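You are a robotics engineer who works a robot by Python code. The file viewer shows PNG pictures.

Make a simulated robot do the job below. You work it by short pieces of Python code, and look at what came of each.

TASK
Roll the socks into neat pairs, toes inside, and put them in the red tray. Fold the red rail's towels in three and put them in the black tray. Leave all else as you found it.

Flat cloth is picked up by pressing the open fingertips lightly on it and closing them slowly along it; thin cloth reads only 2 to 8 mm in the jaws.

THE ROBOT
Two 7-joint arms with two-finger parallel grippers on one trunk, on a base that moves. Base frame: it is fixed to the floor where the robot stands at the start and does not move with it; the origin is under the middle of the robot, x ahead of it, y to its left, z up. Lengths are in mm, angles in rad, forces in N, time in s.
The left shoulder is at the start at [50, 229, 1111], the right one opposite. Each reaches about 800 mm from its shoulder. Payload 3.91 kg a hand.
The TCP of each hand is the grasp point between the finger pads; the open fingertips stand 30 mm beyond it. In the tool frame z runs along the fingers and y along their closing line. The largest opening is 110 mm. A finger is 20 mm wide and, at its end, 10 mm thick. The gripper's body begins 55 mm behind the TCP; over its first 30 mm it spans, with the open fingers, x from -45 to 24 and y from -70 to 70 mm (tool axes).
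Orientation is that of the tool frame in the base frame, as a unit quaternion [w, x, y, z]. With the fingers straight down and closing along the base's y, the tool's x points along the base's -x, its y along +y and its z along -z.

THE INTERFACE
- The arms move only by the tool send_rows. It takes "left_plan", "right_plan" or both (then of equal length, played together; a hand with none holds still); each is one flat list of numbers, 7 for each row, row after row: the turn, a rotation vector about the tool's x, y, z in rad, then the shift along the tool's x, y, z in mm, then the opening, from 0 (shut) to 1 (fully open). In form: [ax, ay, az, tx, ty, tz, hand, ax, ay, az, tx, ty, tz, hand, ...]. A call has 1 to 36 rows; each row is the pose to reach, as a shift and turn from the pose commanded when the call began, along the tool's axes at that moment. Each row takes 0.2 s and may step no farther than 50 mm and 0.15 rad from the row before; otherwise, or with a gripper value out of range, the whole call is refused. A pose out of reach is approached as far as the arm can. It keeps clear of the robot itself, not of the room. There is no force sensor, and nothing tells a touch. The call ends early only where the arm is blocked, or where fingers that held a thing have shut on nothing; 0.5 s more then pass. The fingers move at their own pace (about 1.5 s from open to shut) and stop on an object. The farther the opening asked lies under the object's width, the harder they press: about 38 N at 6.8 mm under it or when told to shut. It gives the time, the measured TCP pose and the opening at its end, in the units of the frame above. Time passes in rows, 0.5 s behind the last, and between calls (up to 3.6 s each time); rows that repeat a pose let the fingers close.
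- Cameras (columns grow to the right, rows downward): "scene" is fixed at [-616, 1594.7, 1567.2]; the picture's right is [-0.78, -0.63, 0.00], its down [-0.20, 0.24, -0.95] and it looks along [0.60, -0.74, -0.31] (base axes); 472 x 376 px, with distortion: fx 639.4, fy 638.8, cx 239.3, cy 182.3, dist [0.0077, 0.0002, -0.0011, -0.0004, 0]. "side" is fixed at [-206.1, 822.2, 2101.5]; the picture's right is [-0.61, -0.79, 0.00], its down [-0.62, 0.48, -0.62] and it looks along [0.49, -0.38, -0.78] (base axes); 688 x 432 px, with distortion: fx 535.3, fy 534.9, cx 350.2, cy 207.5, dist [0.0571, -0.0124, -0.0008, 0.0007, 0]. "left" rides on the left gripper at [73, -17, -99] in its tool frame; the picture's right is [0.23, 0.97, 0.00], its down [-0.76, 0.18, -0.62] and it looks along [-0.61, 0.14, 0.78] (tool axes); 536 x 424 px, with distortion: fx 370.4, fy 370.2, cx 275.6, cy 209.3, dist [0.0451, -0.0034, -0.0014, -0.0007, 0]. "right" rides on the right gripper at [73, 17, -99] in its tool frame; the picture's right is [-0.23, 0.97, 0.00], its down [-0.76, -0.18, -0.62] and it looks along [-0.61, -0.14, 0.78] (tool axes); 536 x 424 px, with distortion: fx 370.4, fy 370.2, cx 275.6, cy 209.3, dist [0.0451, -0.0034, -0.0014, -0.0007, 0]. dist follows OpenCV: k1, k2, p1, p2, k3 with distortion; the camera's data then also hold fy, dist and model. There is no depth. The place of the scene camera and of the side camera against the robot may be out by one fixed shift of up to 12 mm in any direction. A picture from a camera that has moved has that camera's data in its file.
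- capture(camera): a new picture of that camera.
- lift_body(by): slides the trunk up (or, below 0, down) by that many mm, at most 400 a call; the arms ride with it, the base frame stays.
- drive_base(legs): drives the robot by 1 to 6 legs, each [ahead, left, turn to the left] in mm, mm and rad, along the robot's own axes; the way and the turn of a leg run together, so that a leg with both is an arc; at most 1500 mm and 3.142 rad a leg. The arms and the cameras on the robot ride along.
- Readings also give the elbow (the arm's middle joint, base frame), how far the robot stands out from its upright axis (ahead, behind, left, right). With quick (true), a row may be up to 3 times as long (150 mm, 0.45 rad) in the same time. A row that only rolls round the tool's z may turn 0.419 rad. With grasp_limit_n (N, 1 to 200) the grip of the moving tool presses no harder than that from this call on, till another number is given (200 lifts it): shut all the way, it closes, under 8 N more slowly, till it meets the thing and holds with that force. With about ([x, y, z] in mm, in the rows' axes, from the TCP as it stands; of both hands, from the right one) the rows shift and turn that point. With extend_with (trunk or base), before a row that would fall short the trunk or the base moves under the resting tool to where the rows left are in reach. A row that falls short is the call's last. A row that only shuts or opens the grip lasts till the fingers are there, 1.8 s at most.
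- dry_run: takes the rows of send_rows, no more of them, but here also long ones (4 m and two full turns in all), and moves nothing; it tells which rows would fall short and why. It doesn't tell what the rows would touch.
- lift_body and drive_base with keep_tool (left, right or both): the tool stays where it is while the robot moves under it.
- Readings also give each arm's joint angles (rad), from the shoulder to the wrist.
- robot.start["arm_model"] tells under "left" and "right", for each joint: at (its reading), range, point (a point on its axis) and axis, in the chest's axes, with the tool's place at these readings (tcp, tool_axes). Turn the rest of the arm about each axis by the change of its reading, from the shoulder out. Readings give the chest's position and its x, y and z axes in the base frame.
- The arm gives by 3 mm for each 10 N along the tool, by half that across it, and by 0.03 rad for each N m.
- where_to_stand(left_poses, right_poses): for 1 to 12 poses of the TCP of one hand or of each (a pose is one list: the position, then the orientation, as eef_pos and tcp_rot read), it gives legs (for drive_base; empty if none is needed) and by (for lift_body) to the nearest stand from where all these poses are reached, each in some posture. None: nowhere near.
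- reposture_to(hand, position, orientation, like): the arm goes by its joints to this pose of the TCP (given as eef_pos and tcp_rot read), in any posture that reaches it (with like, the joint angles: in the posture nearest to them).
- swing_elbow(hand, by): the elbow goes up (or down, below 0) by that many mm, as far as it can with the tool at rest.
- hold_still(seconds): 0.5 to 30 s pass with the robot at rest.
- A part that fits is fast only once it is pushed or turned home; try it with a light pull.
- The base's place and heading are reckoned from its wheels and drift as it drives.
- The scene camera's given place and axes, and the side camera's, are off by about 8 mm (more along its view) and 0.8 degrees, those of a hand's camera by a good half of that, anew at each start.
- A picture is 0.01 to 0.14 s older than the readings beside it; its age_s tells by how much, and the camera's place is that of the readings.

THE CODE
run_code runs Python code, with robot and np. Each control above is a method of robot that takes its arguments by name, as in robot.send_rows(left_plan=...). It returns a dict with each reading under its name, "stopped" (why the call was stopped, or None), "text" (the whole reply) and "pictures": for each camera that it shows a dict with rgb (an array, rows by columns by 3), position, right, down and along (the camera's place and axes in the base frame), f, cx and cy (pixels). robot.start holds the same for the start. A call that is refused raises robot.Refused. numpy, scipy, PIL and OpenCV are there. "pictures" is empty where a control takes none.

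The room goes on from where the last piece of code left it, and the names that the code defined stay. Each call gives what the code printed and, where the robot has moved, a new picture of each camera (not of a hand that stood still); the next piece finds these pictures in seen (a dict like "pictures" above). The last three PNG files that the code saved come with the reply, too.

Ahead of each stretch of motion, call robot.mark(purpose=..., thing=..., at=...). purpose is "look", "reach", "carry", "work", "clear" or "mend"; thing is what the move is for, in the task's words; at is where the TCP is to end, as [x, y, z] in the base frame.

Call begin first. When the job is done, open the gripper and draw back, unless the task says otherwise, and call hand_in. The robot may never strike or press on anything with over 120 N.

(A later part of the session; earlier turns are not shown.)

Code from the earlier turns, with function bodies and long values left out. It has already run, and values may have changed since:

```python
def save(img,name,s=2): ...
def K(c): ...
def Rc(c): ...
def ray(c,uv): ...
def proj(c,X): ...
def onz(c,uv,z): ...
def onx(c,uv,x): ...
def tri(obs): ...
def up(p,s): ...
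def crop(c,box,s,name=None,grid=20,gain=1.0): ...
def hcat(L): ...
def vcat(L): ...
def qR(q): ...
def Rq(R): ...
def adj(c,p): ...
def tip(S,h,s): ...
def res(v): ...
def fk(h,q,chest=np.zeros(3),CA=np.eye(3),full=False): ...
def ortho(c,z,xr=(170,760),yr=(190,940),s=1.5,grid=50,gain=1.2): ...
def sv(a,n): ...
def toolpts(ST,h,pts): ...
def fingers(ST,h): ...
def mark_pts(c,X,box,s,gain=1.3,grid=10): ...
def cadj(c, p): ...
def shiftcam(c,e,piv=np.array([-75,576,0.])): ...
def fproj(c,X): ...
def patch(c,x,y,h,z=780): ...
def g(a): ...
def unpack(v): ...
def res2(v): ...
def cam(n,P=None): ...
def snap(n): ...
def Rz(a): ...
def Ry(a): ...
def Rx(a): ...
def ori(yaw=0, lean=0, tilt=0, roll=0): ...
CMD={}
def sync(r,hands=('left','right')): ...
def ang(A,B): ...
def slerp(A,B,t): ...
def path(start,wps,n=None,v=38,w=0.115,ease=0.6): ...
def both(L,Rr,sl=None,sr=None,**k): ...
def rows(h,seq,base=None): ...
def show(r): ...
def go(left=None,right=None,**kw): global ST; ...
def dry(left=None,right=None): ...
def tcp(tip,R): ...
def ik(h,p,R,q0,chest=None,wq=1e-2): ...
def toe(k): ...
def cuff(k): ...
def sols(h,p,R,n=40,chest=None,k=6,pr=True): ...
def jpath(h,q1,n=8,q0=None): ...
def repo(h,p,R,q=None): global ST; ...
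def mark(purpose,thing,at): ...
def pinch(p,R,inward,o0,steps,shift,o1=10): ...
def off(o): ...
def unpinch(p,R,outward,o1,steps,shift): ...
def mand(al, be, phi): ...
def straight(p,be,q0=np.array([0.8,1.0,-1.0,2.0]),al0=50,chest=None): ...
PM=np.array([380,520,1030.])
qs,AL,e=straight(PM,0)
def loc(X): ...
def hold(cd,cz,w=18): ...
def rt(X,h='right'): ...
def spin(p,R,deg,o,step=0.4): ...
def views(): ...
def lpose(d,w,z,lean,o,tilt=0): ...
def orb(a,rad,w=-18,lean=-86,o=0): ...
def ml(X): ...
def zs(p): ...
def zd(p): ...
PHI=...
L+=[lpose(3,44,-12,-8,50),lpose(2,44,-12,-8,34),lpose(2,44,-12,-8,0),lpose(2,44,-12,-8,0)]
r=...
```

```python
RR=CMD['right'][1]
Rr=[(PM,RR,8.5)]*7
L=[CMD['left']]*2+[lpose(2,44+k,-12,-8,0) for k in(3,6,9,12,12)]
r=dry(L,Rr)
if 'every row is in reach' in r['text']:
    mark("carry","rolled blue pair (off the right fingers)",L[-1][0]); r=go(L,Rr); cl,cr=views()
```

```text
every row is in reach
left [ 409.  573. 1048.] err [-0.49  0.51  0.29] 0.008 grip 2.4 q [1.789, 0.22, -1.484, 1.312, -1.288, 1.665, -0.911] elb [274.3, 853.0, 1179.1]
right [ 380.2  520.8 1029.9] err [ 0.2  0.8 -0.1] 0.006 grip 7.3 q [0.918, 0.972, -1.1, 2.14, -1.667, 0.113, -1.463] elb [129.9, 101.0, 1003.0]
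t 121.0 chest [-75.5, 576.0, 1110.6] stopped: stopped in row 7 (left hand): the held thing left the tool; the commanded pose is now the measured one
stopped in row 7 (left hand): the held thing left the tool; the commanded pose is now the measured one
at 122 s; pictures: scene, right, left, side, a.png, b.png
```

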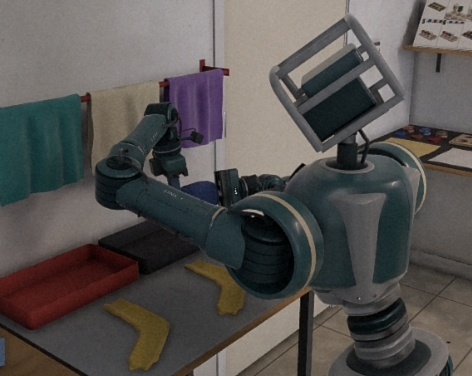

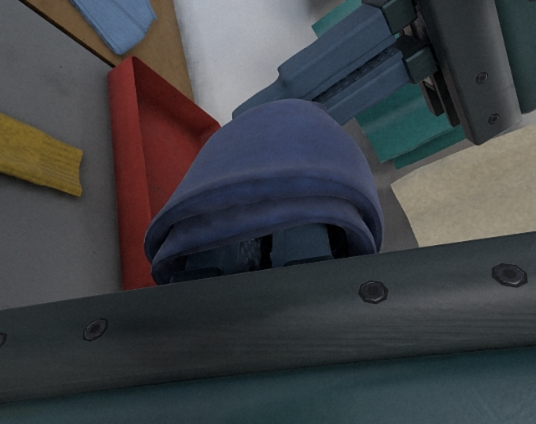

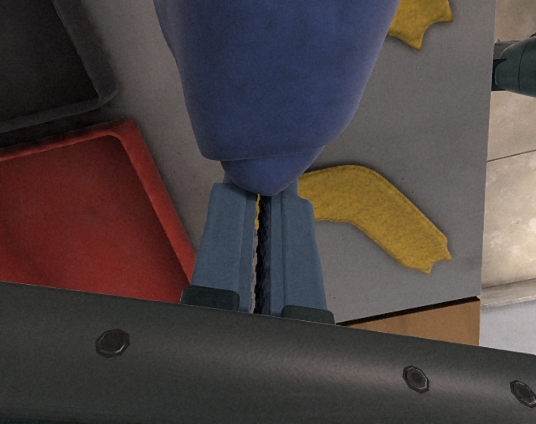

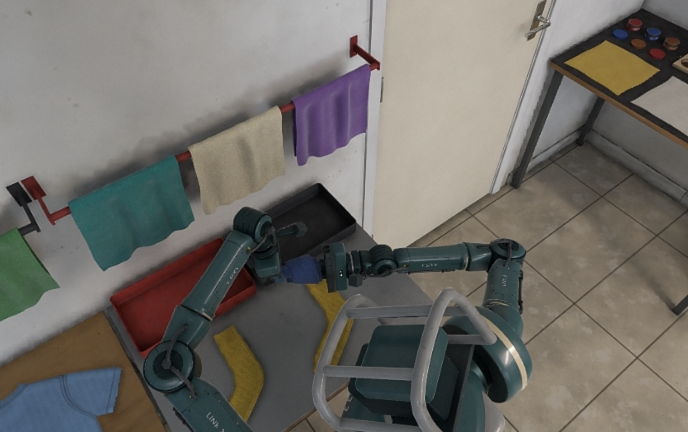

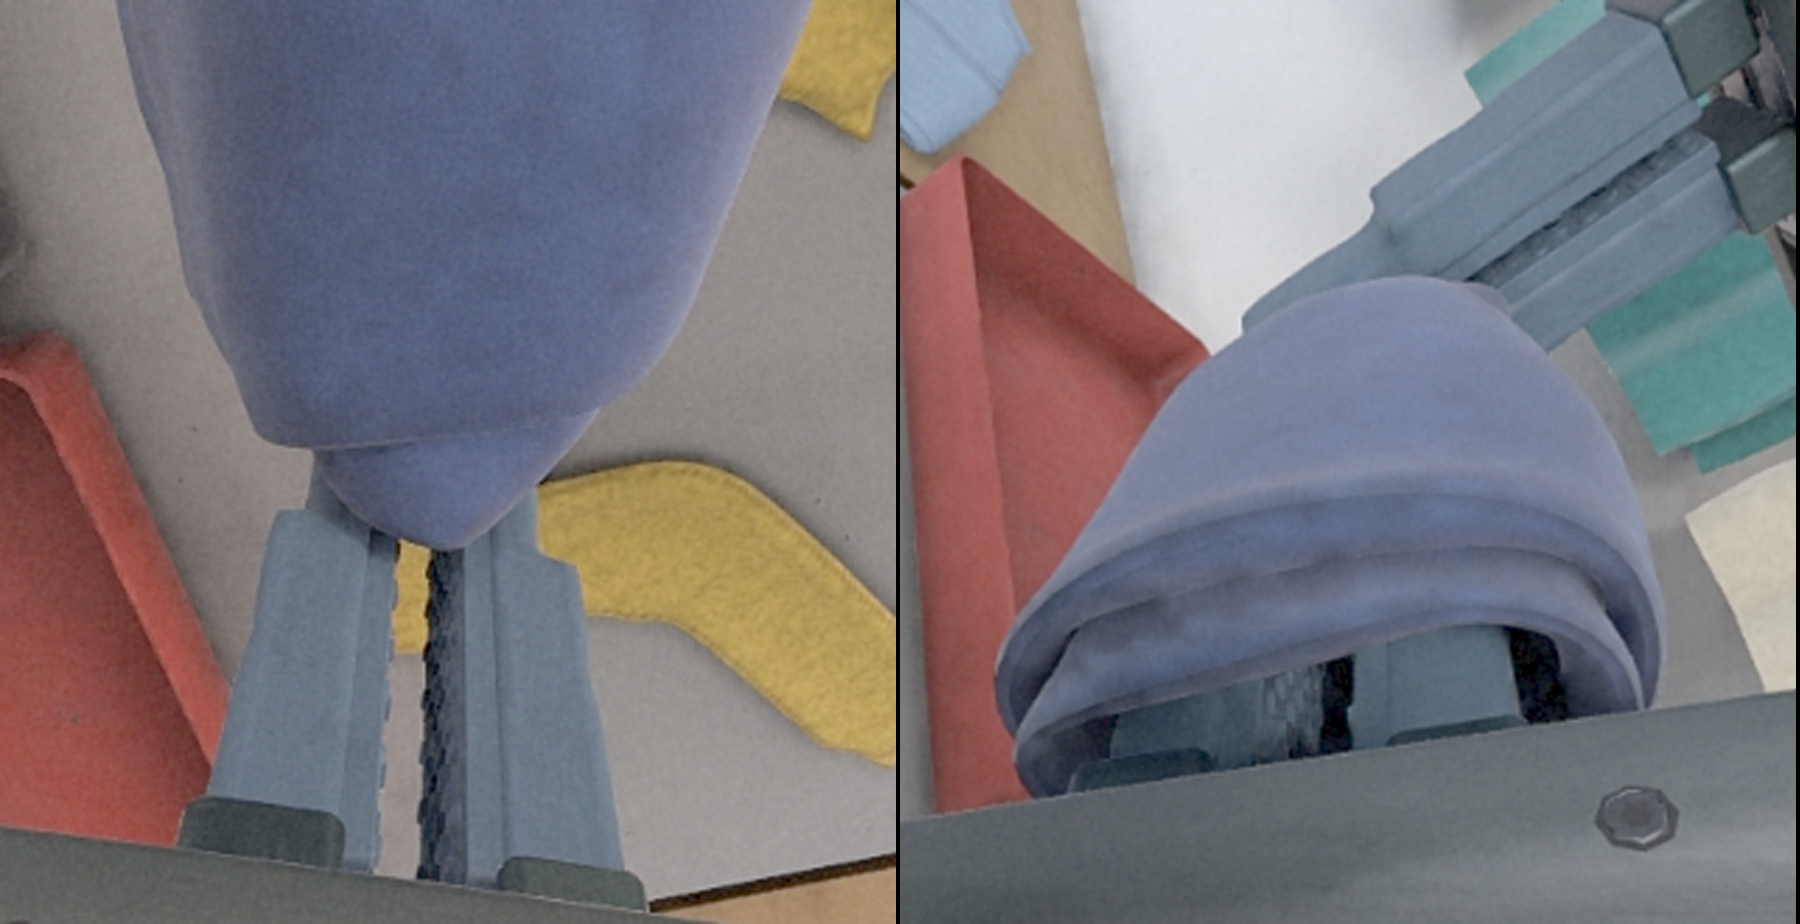

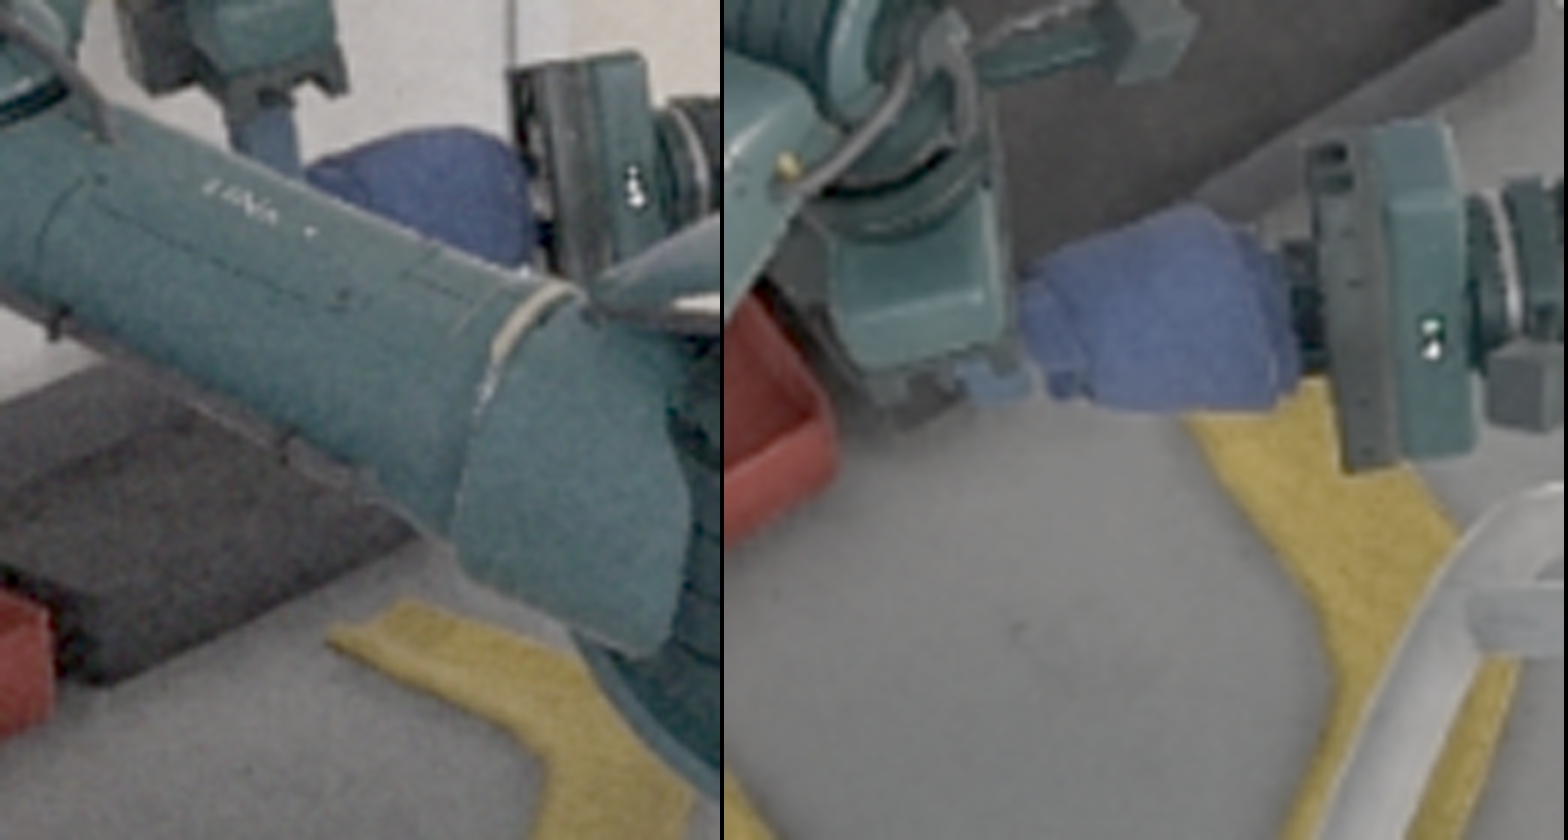

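```python
L=[lpose(4,58,-12,-8,30),lpose(4,58,-12,-8,56),lpose(4,52,-13,-8,72)]
L+=path(L[-1],[lpose(4,23,-16,-8,70)],n=3)
L+=[lpose(3,23,-16,-8,54),lpose(1,23,-16,-8,40),lpose(1,23,-16,-8,0),lpose(1,23,-16,-8,0)]
RR=mand(AL,0,535)
Rr=path(CMD['right'],[(PM,RR,8.5)],n=4); Rr+=[Rr[-1]]*(len(L)-4)
r=dry(L,Rr)
if 'every row is in reach' in r['text']:
    mark("mend","rolled blue pair (grip it farther in)",L[-1][0]); r=go(L,Rr,grasp_limit_n=9); PHI=535; cl,cr=views()
```

```text
every row is in reach
left [ 393.7  543.1 1044.1] err [ 0.3  -0.56  0.39] 0.003 grip 36.4 q [1.785, 0.154, -1.482, 1.312, -1.288, 1.648, -0.855] elb [276.1, 833.0, 1178.0]
right [ 378.5  520.6 1029.7] err [-1.5  0.6 -0.3] 0.004 grip 7.3 q [0.925, 0.979, -1.108, 2.142, -1.604, 0.11, -1.789] elb [129.1, 100.1, 1004.9]
t 126.4 chest [-75.5, 576.0, 1110.6] stopped: None
at 127 s; pictures: scene, right, left, side, a.png, b.png
```

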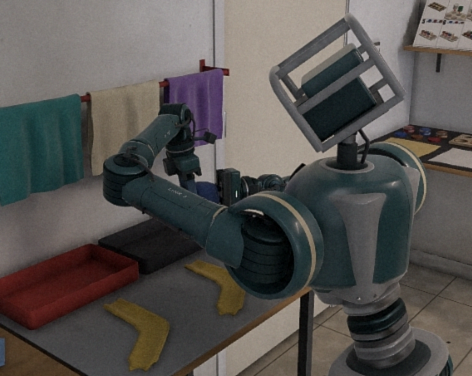

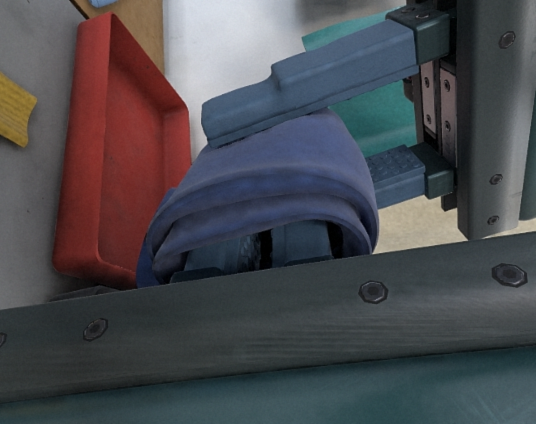

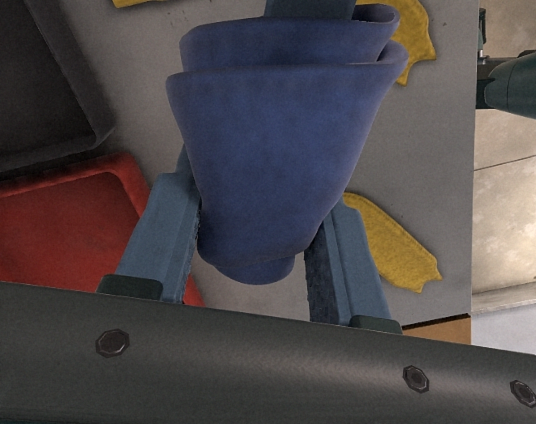

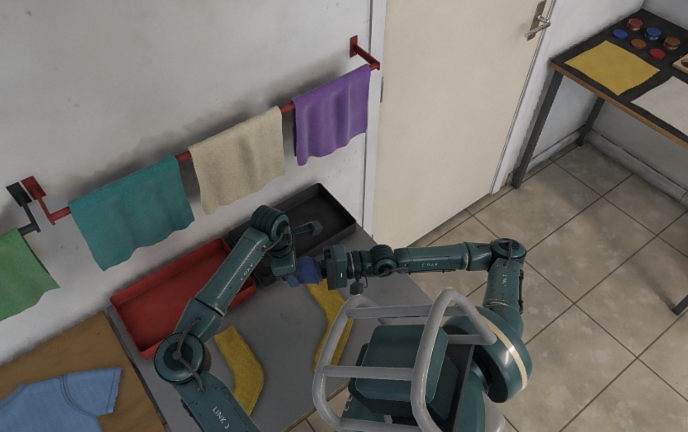

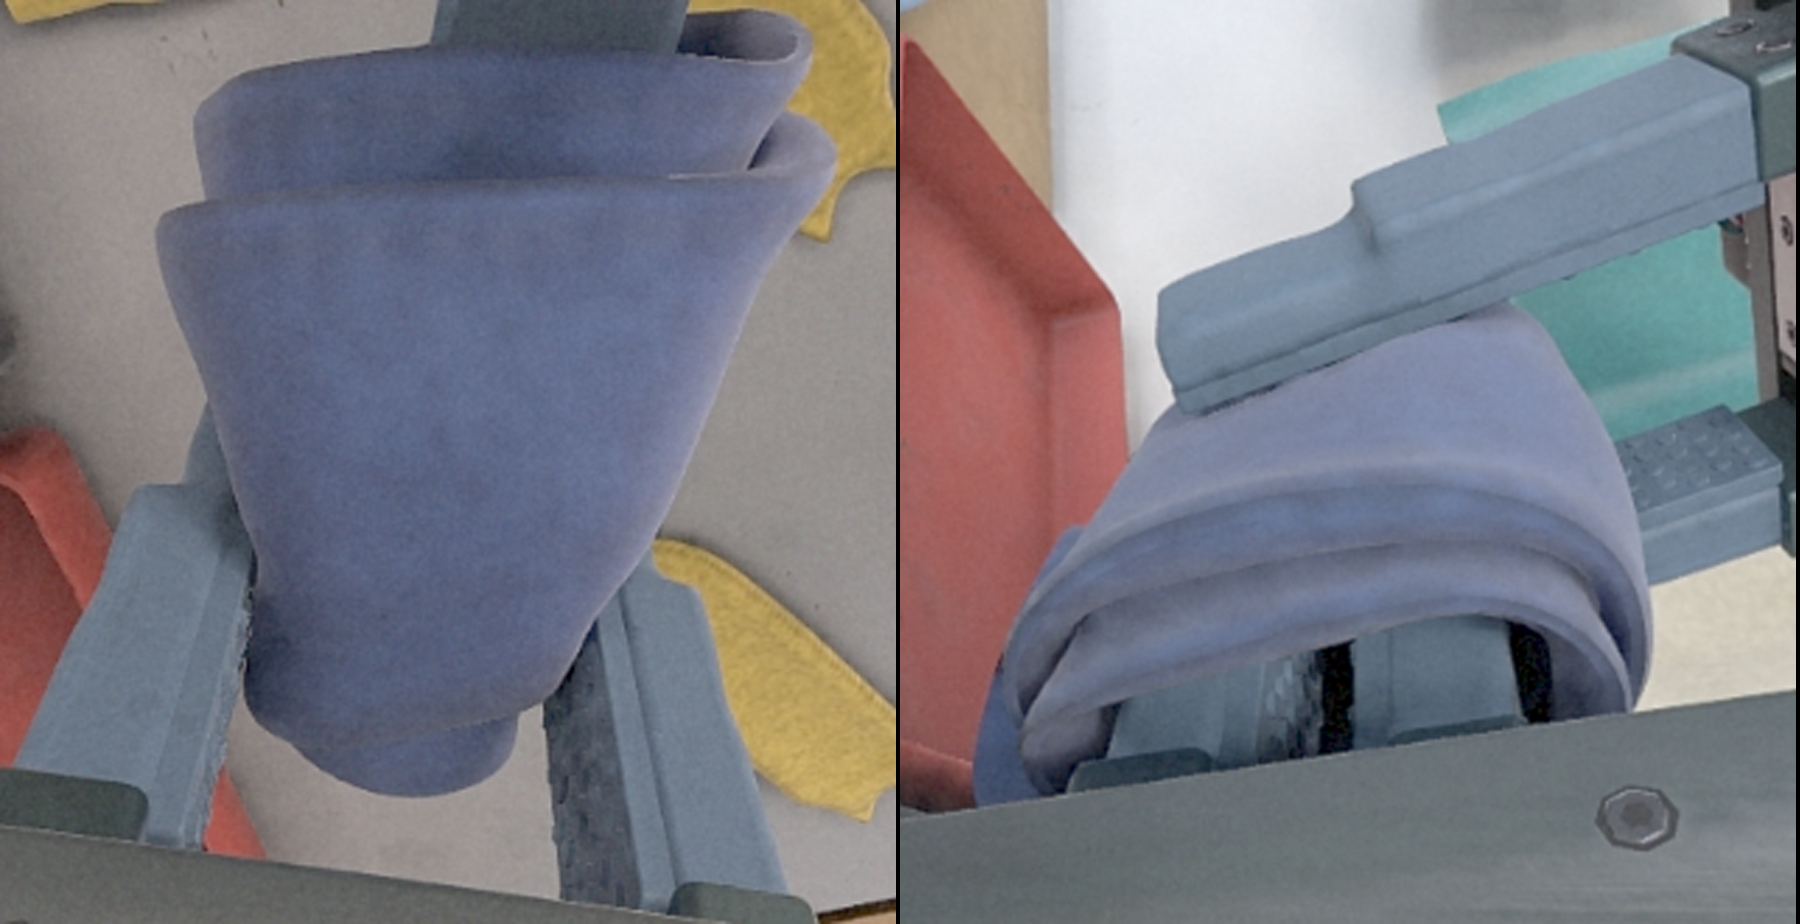

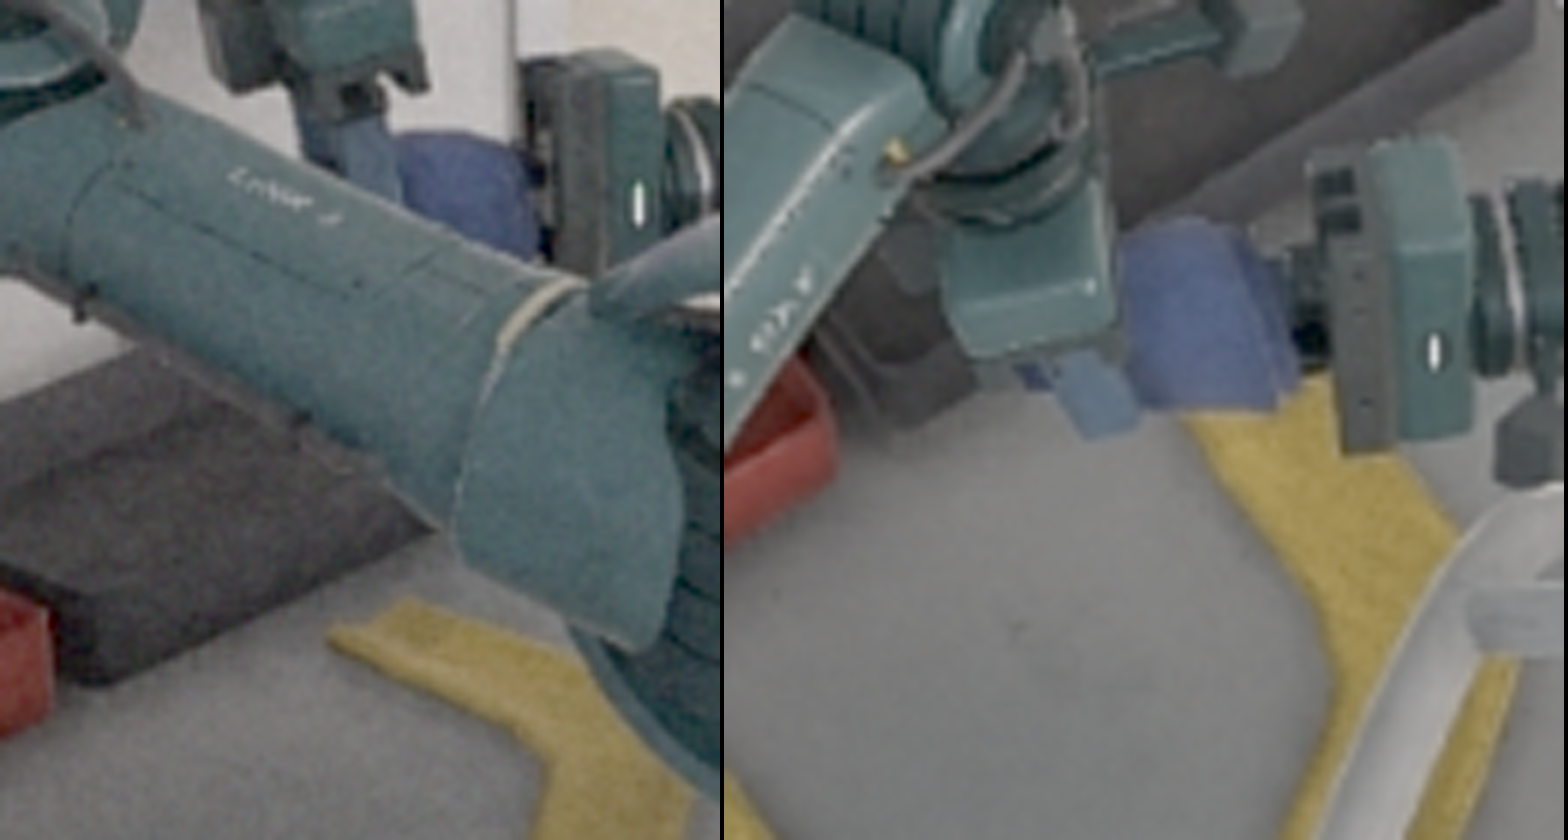

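```python
L=[lpose(1,23+k,-16,-8,0) for k in(2,4.5,7,9.5,12,14)]
r=dry(L)
if 'every row is in reach' in r['text']:
    mark("carry","rolled blue pair (off the right fingers)",L[-1][0]); r=go(L); cl,cr=views()
```

```text
every row is in reach
left [ 399.   553.1 1044. ] err [-0.85 -2.99  0.29] 0.004 grip 33.2 q [1.784, 0.178, -1.482, 1.316, -1.29, 1.653, -0.874] elb [275.8, 839.9, 1177.0]
right [ 379.6  522.1 1030.2] err [-0.4  2.1  0.2] 0.004 grip 7.3 q [0.927, 0.972, -1.108, 2.138, -1.627, 0.113, -1.768] elb [131.0, 101.0, 1004.1]
t 132.6 chest [-75.6, 576.1, 1110.6] stopped: None
at 133 s; pictures: scene, left, side, a.png, b.png
```

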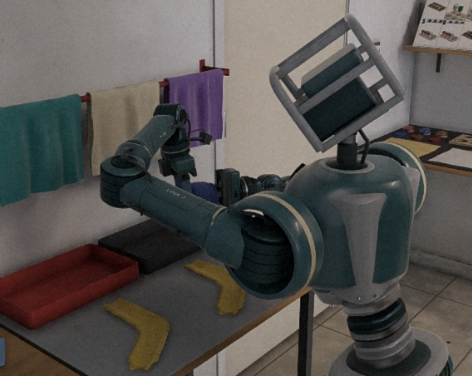

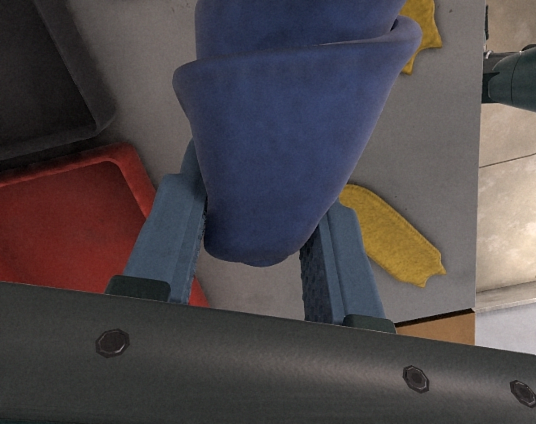

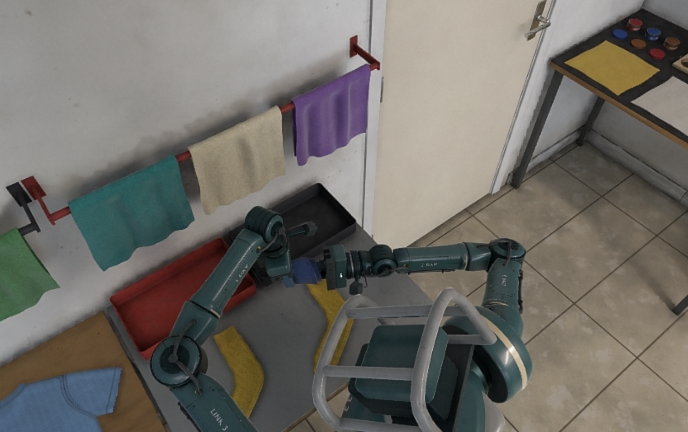

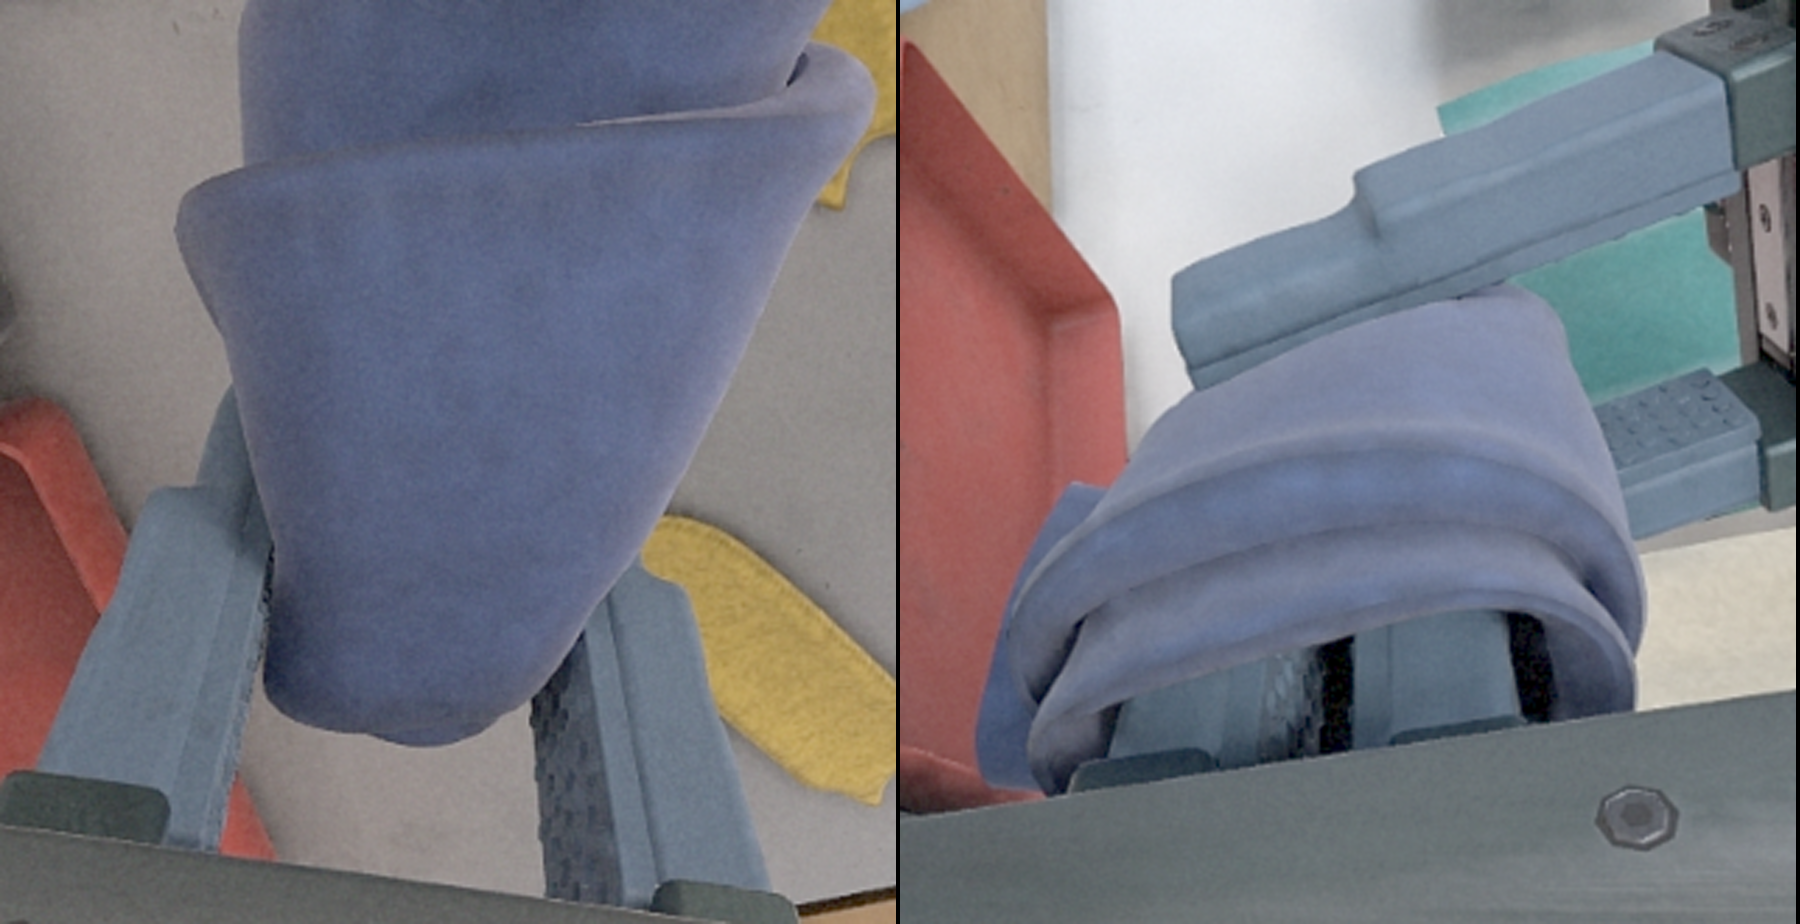

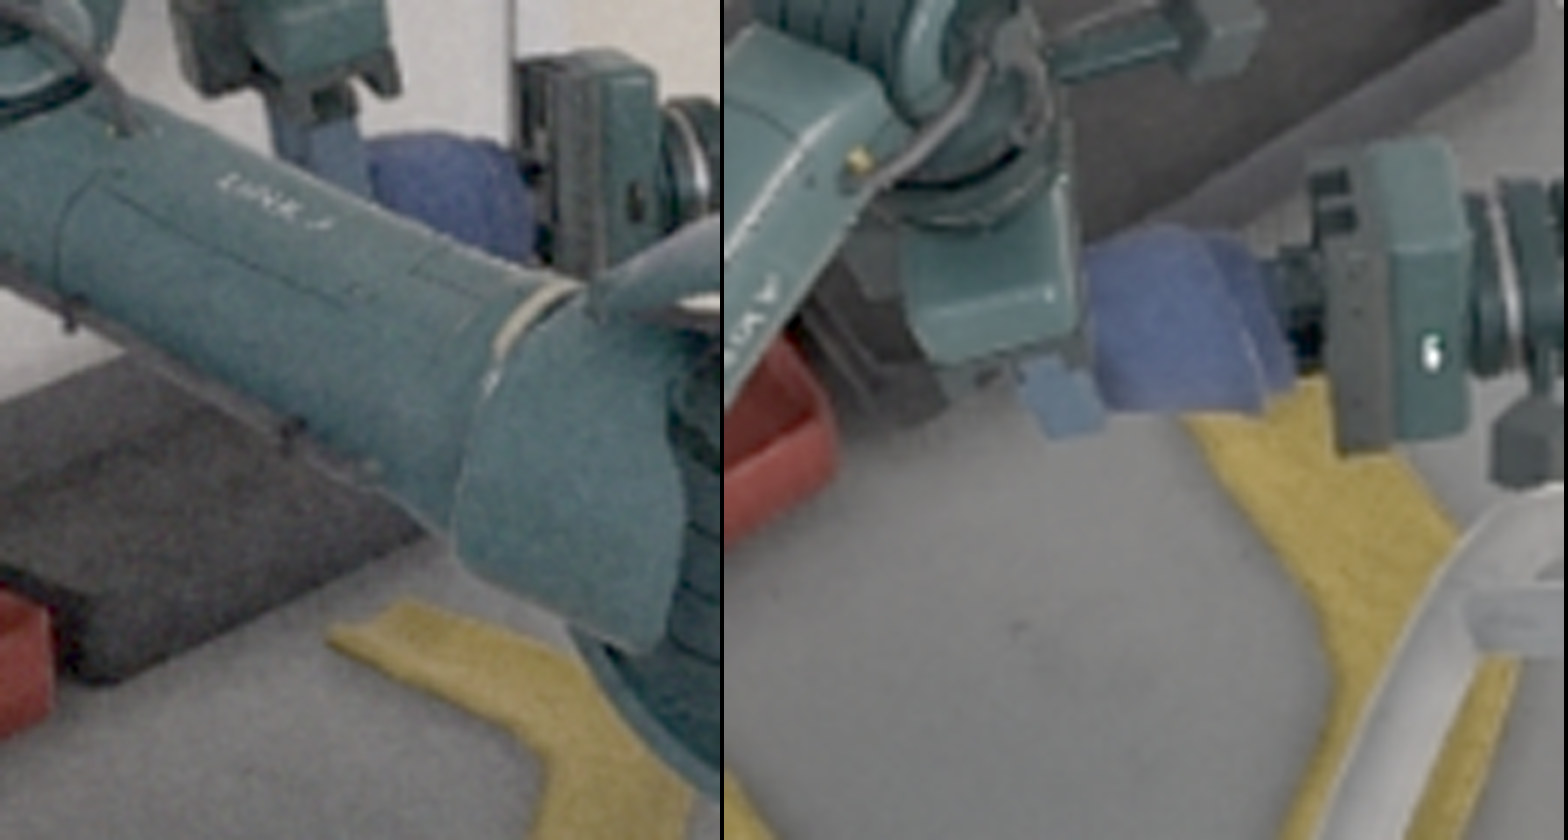

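```python
L=[lpose(1,w_,-16,-8,0) for w_ in(32,27,22)]+[lpose(2,23,-16,-8,48),lpose(3,20,-18,-8,64),lpose(3,10,-22,-8,66),lpose(2,2,-24,-8,64),lpose(2,2,-24,-8,54),lpose(1,2,-24,-8,46),lpose(1,2,-24,-8,42),lpose(1,2,-24,-8,42)]
Rr=[(PM,RR,o) for o in(8.5,8.5,8.5,8.5,14,14,14,9.5,9.5,9.5,9.5)]
r=dry(L,Rr)
if 'every row is in reach' in r['text']:
    mark("mend","rolled blue pair (slacken the core, hold lightly)",L[-1][0]); r=go(L,Rr); cl,cr=views()
```

```text
every row is in reach
left [ 384.7  524.7 1035.4] err [ 0.97 -0.32 -0.31] 0.002 grip 40.6 q [1.775, 0.113, -1.487, 1.318, -1.3, 1.627, -0.813] elb [278.1, 820.1, 1175.0]
right [ 379.6  520.3 1030. ] err [-0.4  0.3  0. ] 0.001 grip 9.4 q [0.927, 0.977, -1.108, 2.138, -1.597, 0.112, -1.796] elb [129.8, 99.9, 1004.9]
t 136.7 chest [-75.5, 576.0, 1110.6] stopped: None
at 137 s; pictures: scene, left, side, a.png, b.png
```

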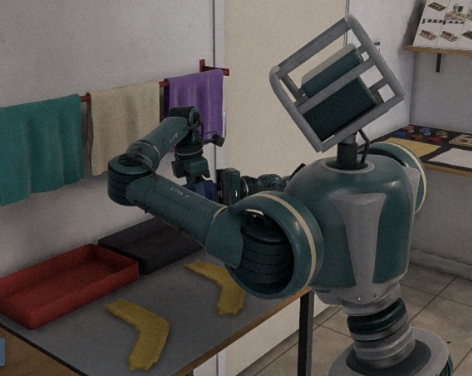

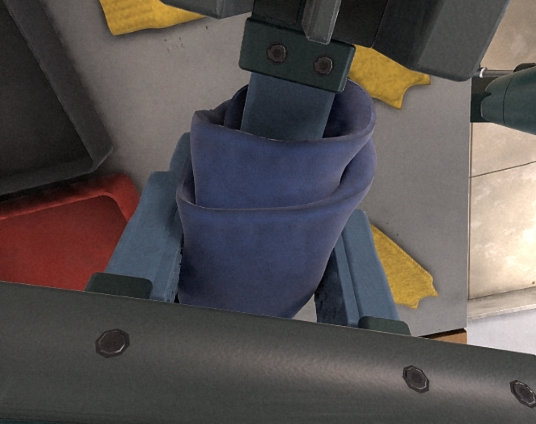

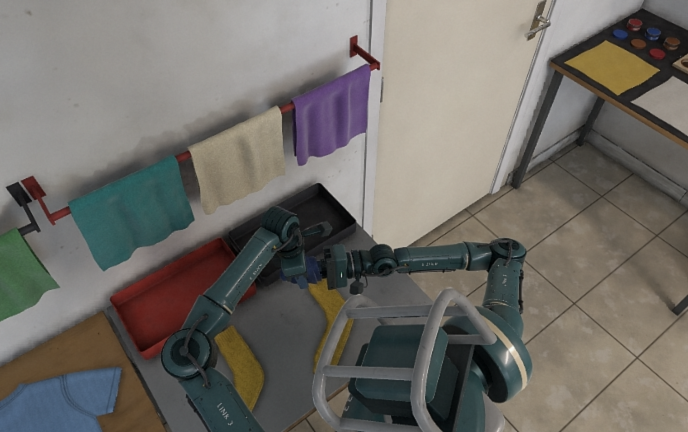

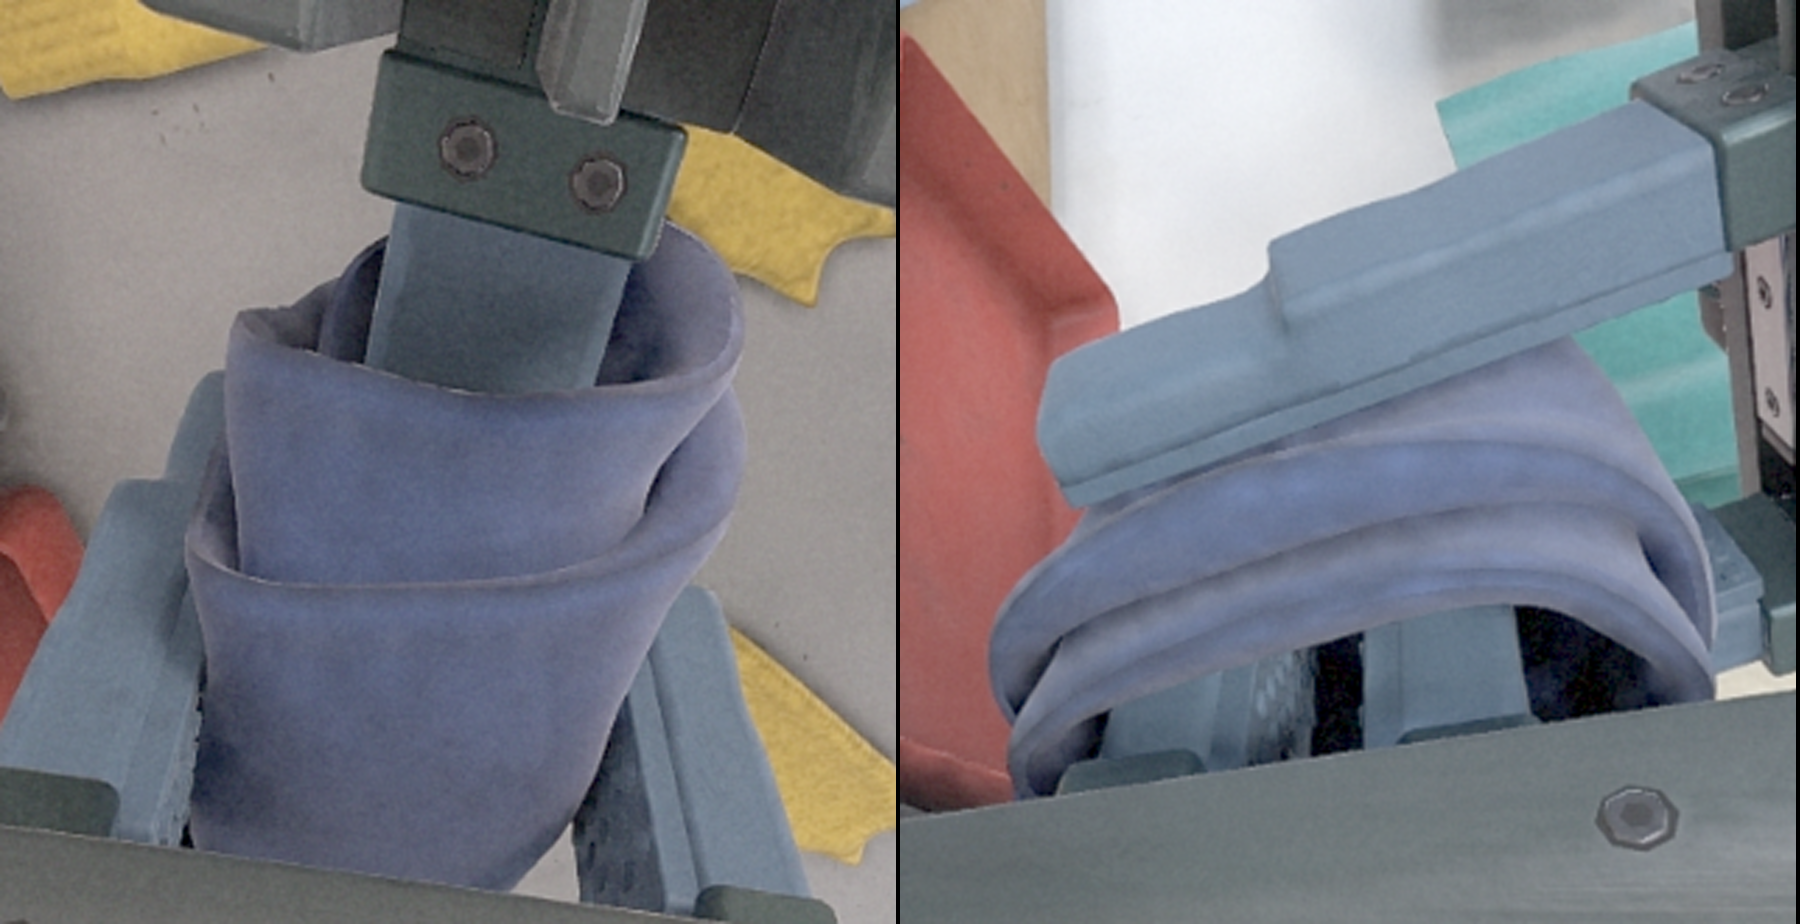

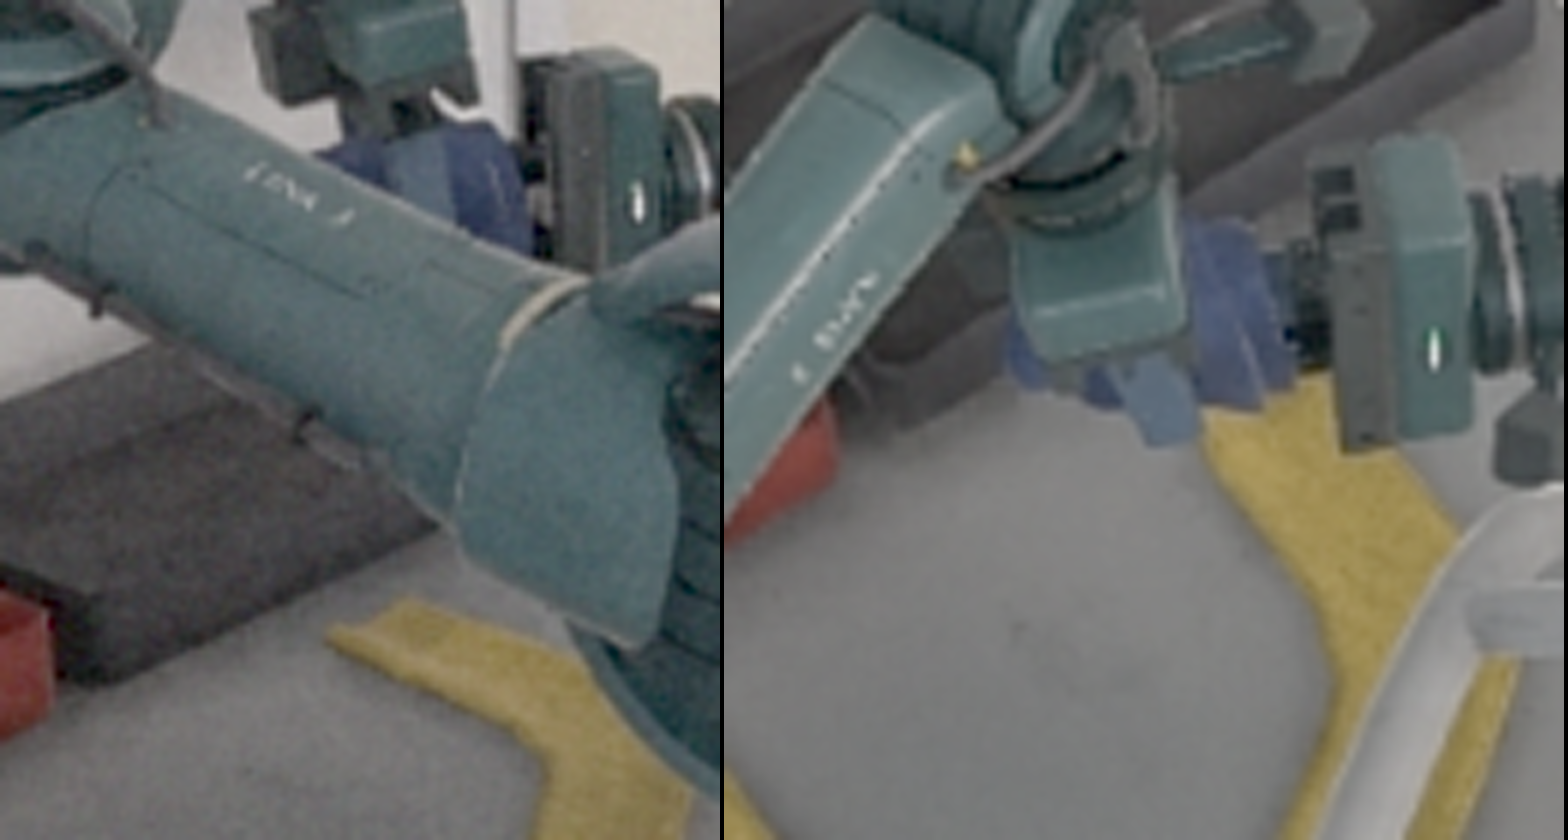

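```python
prev=(cl,cr)
L=[lpose(1.5,2+k,-23,-8,42) for k in(2,5,8,11,14,16)]
r=dry(L)
if 'every row is in reach' in r['text']:
    mark("carry","rolled blue pair (off the right fingers)",L[-1][0]); r=go(L); cl,cr=views()
```

```text
every row is in reach
left [ 391.4  537.2 1036.7] err [-0.14 -1.79 -0.01] 0.003 grip 40.2 q [1.773, 0.143, -1.487, 1.321, -1.3, 1.635, -0.84] elb [278.0, 829.0, 1173.9]
right [ 379.9  520.7 1030.2] err [-0.1  0.7  0.2] 0.001 grip 9.1 q [0.929, 0.976, -1.108, 2.138, -1.595, 0.112, -1.796] elb [129.8, 99.9, 1004.9]
t 138.8 chest [-75.5, 576.0, 1110.6] stopped: None
at 139 s; pictures: scene, left, side, a.png, b.png
```

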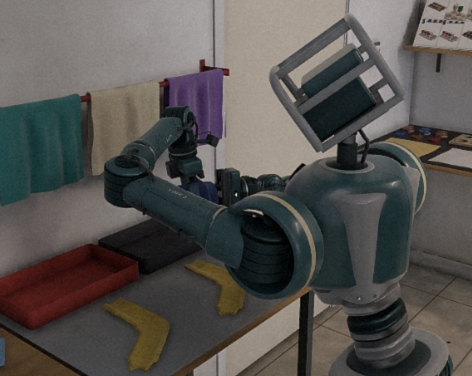

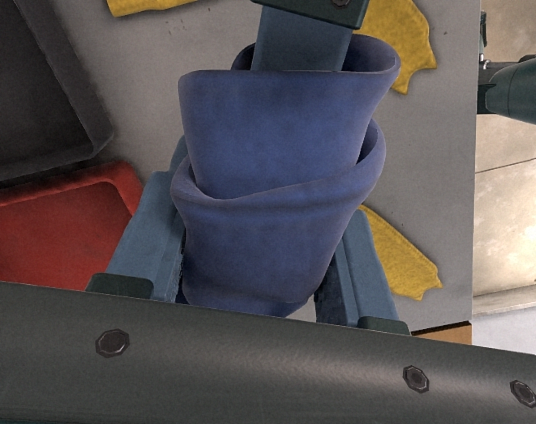

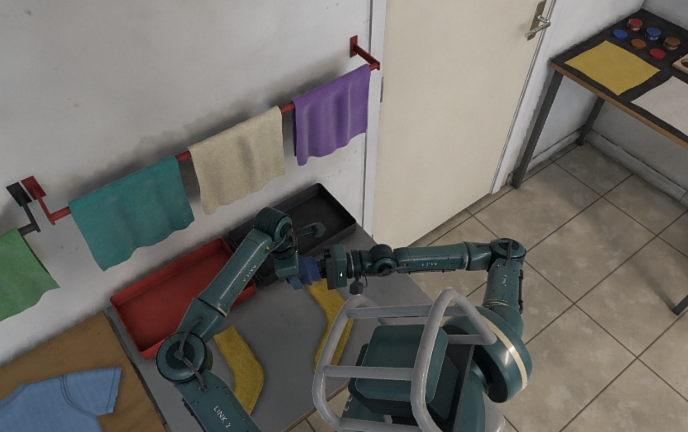

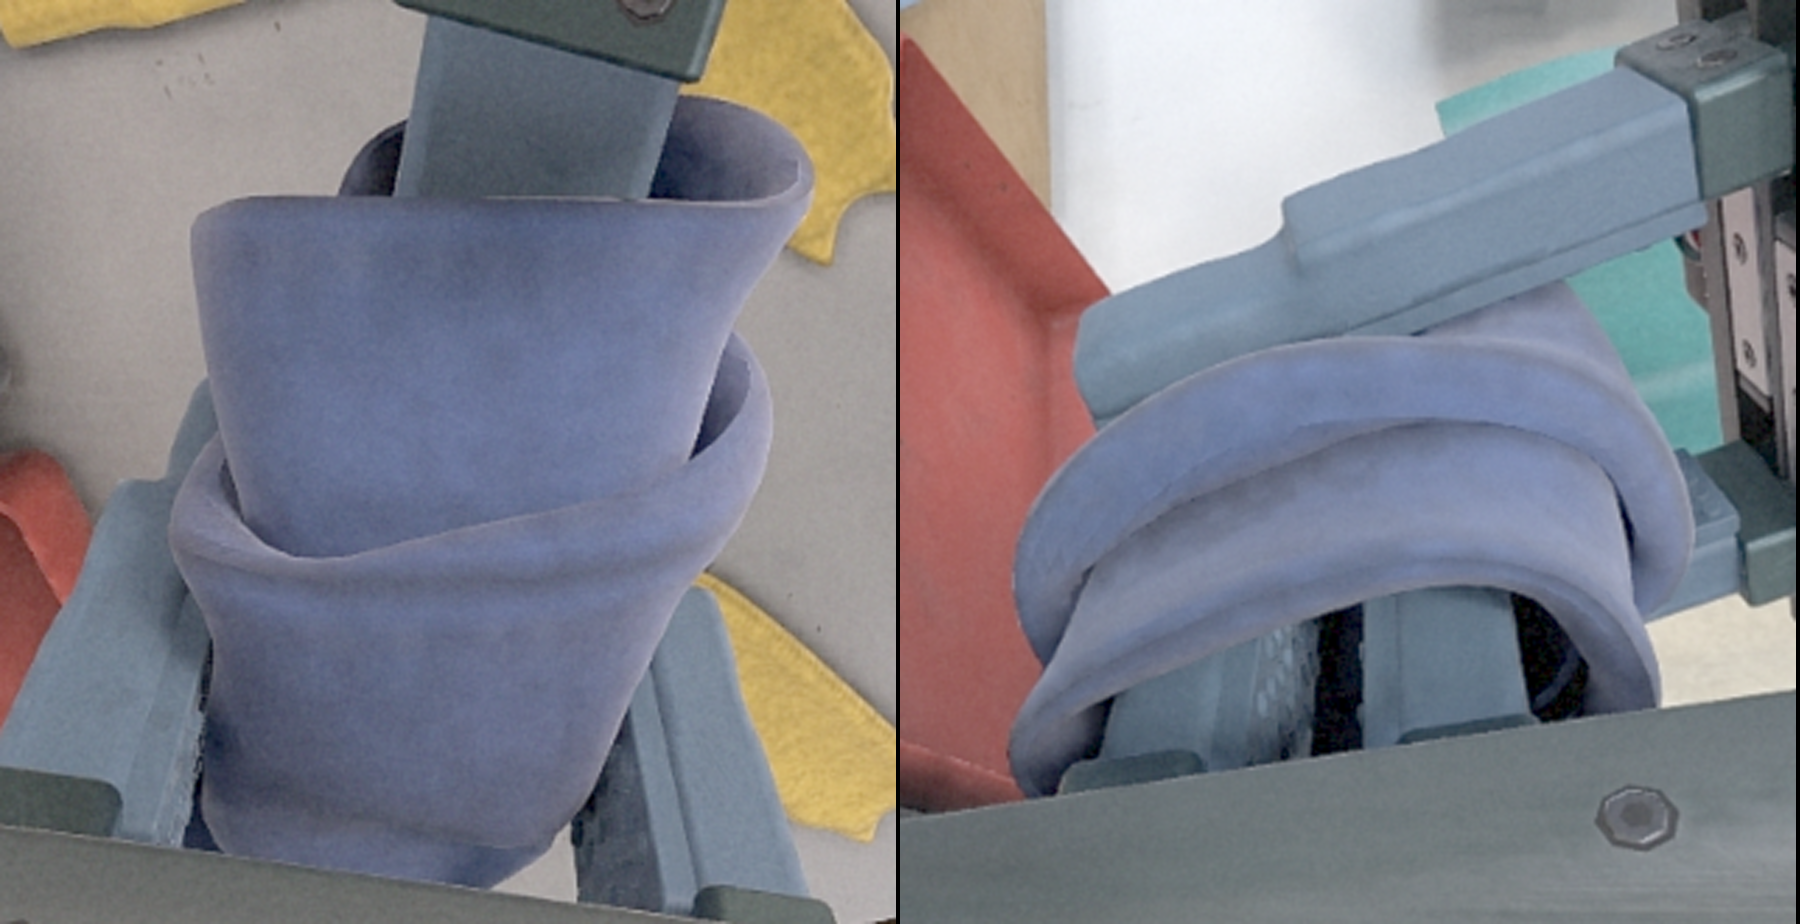

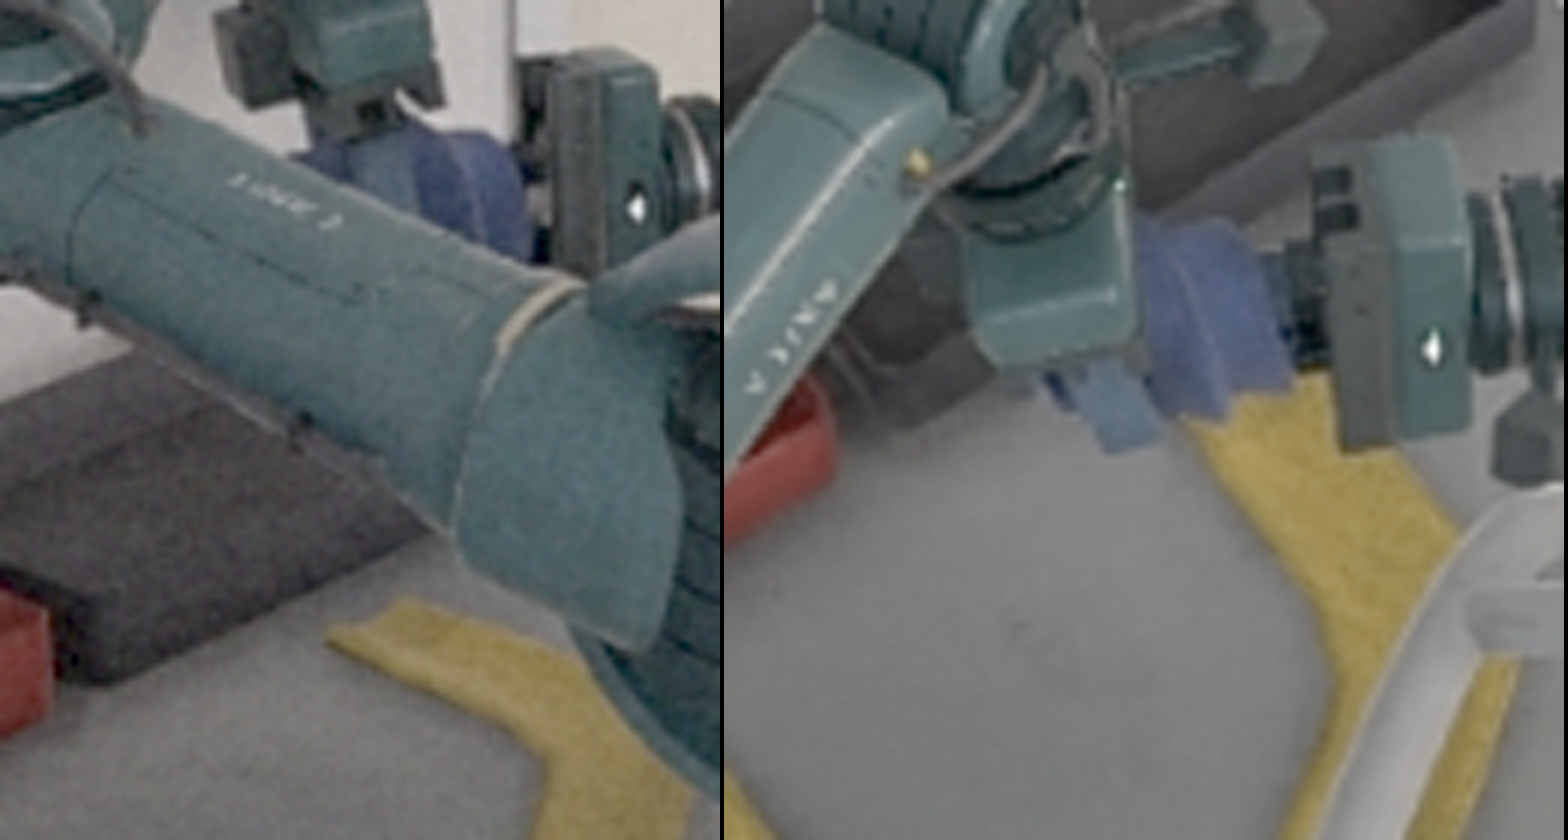

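```python
L=[lpose(1.5,w_,-23,-8,42) for w_ in(14,9,4,2)]+[lpose(1,2,-23,-8,56),lpose(-2,0,-23,-8,72),lpose(-4,-14,-22,-8,76),lpose(-3,-29,-20,-8,72),lpose(-1,-30,-20,-8,58),lpose(1,-30,-20,-8,46),lpose(1,-30,-20,-8,38),lpose(1,-30,-20,-8,38)]
r=dry(L)
if 'every row is in reach' in r['text']:
    mark("mend","rolled blue pair (get behind it)",L[-1][0]); r=go(L); cl,cr=views()
```

```text
every row is in reach
left [ 369.3  496.8 1039.5] err [ 0.31  0.18 -0.21] 0.004 grip 37.4 q [1.784, 0.042, -1.478, 1.295, -1.29, 1.625, -0.759] elb [278.0, 797.9, 1177.9]
right [ 380.   519.9 1030. ] err [ 0.  -0.1  0. ] 0.001 grip 9.4 q [0.927, 0.977, -1.108, 2.138, -1.595, 0.112, -1.796] elb [129.8, 99.9, 1004.9]
t 143.4 chest [-75.5, 576.0, 1110.6] stopped: None
at 143 s; pictures: scene, left, side, a.png, b.png
```

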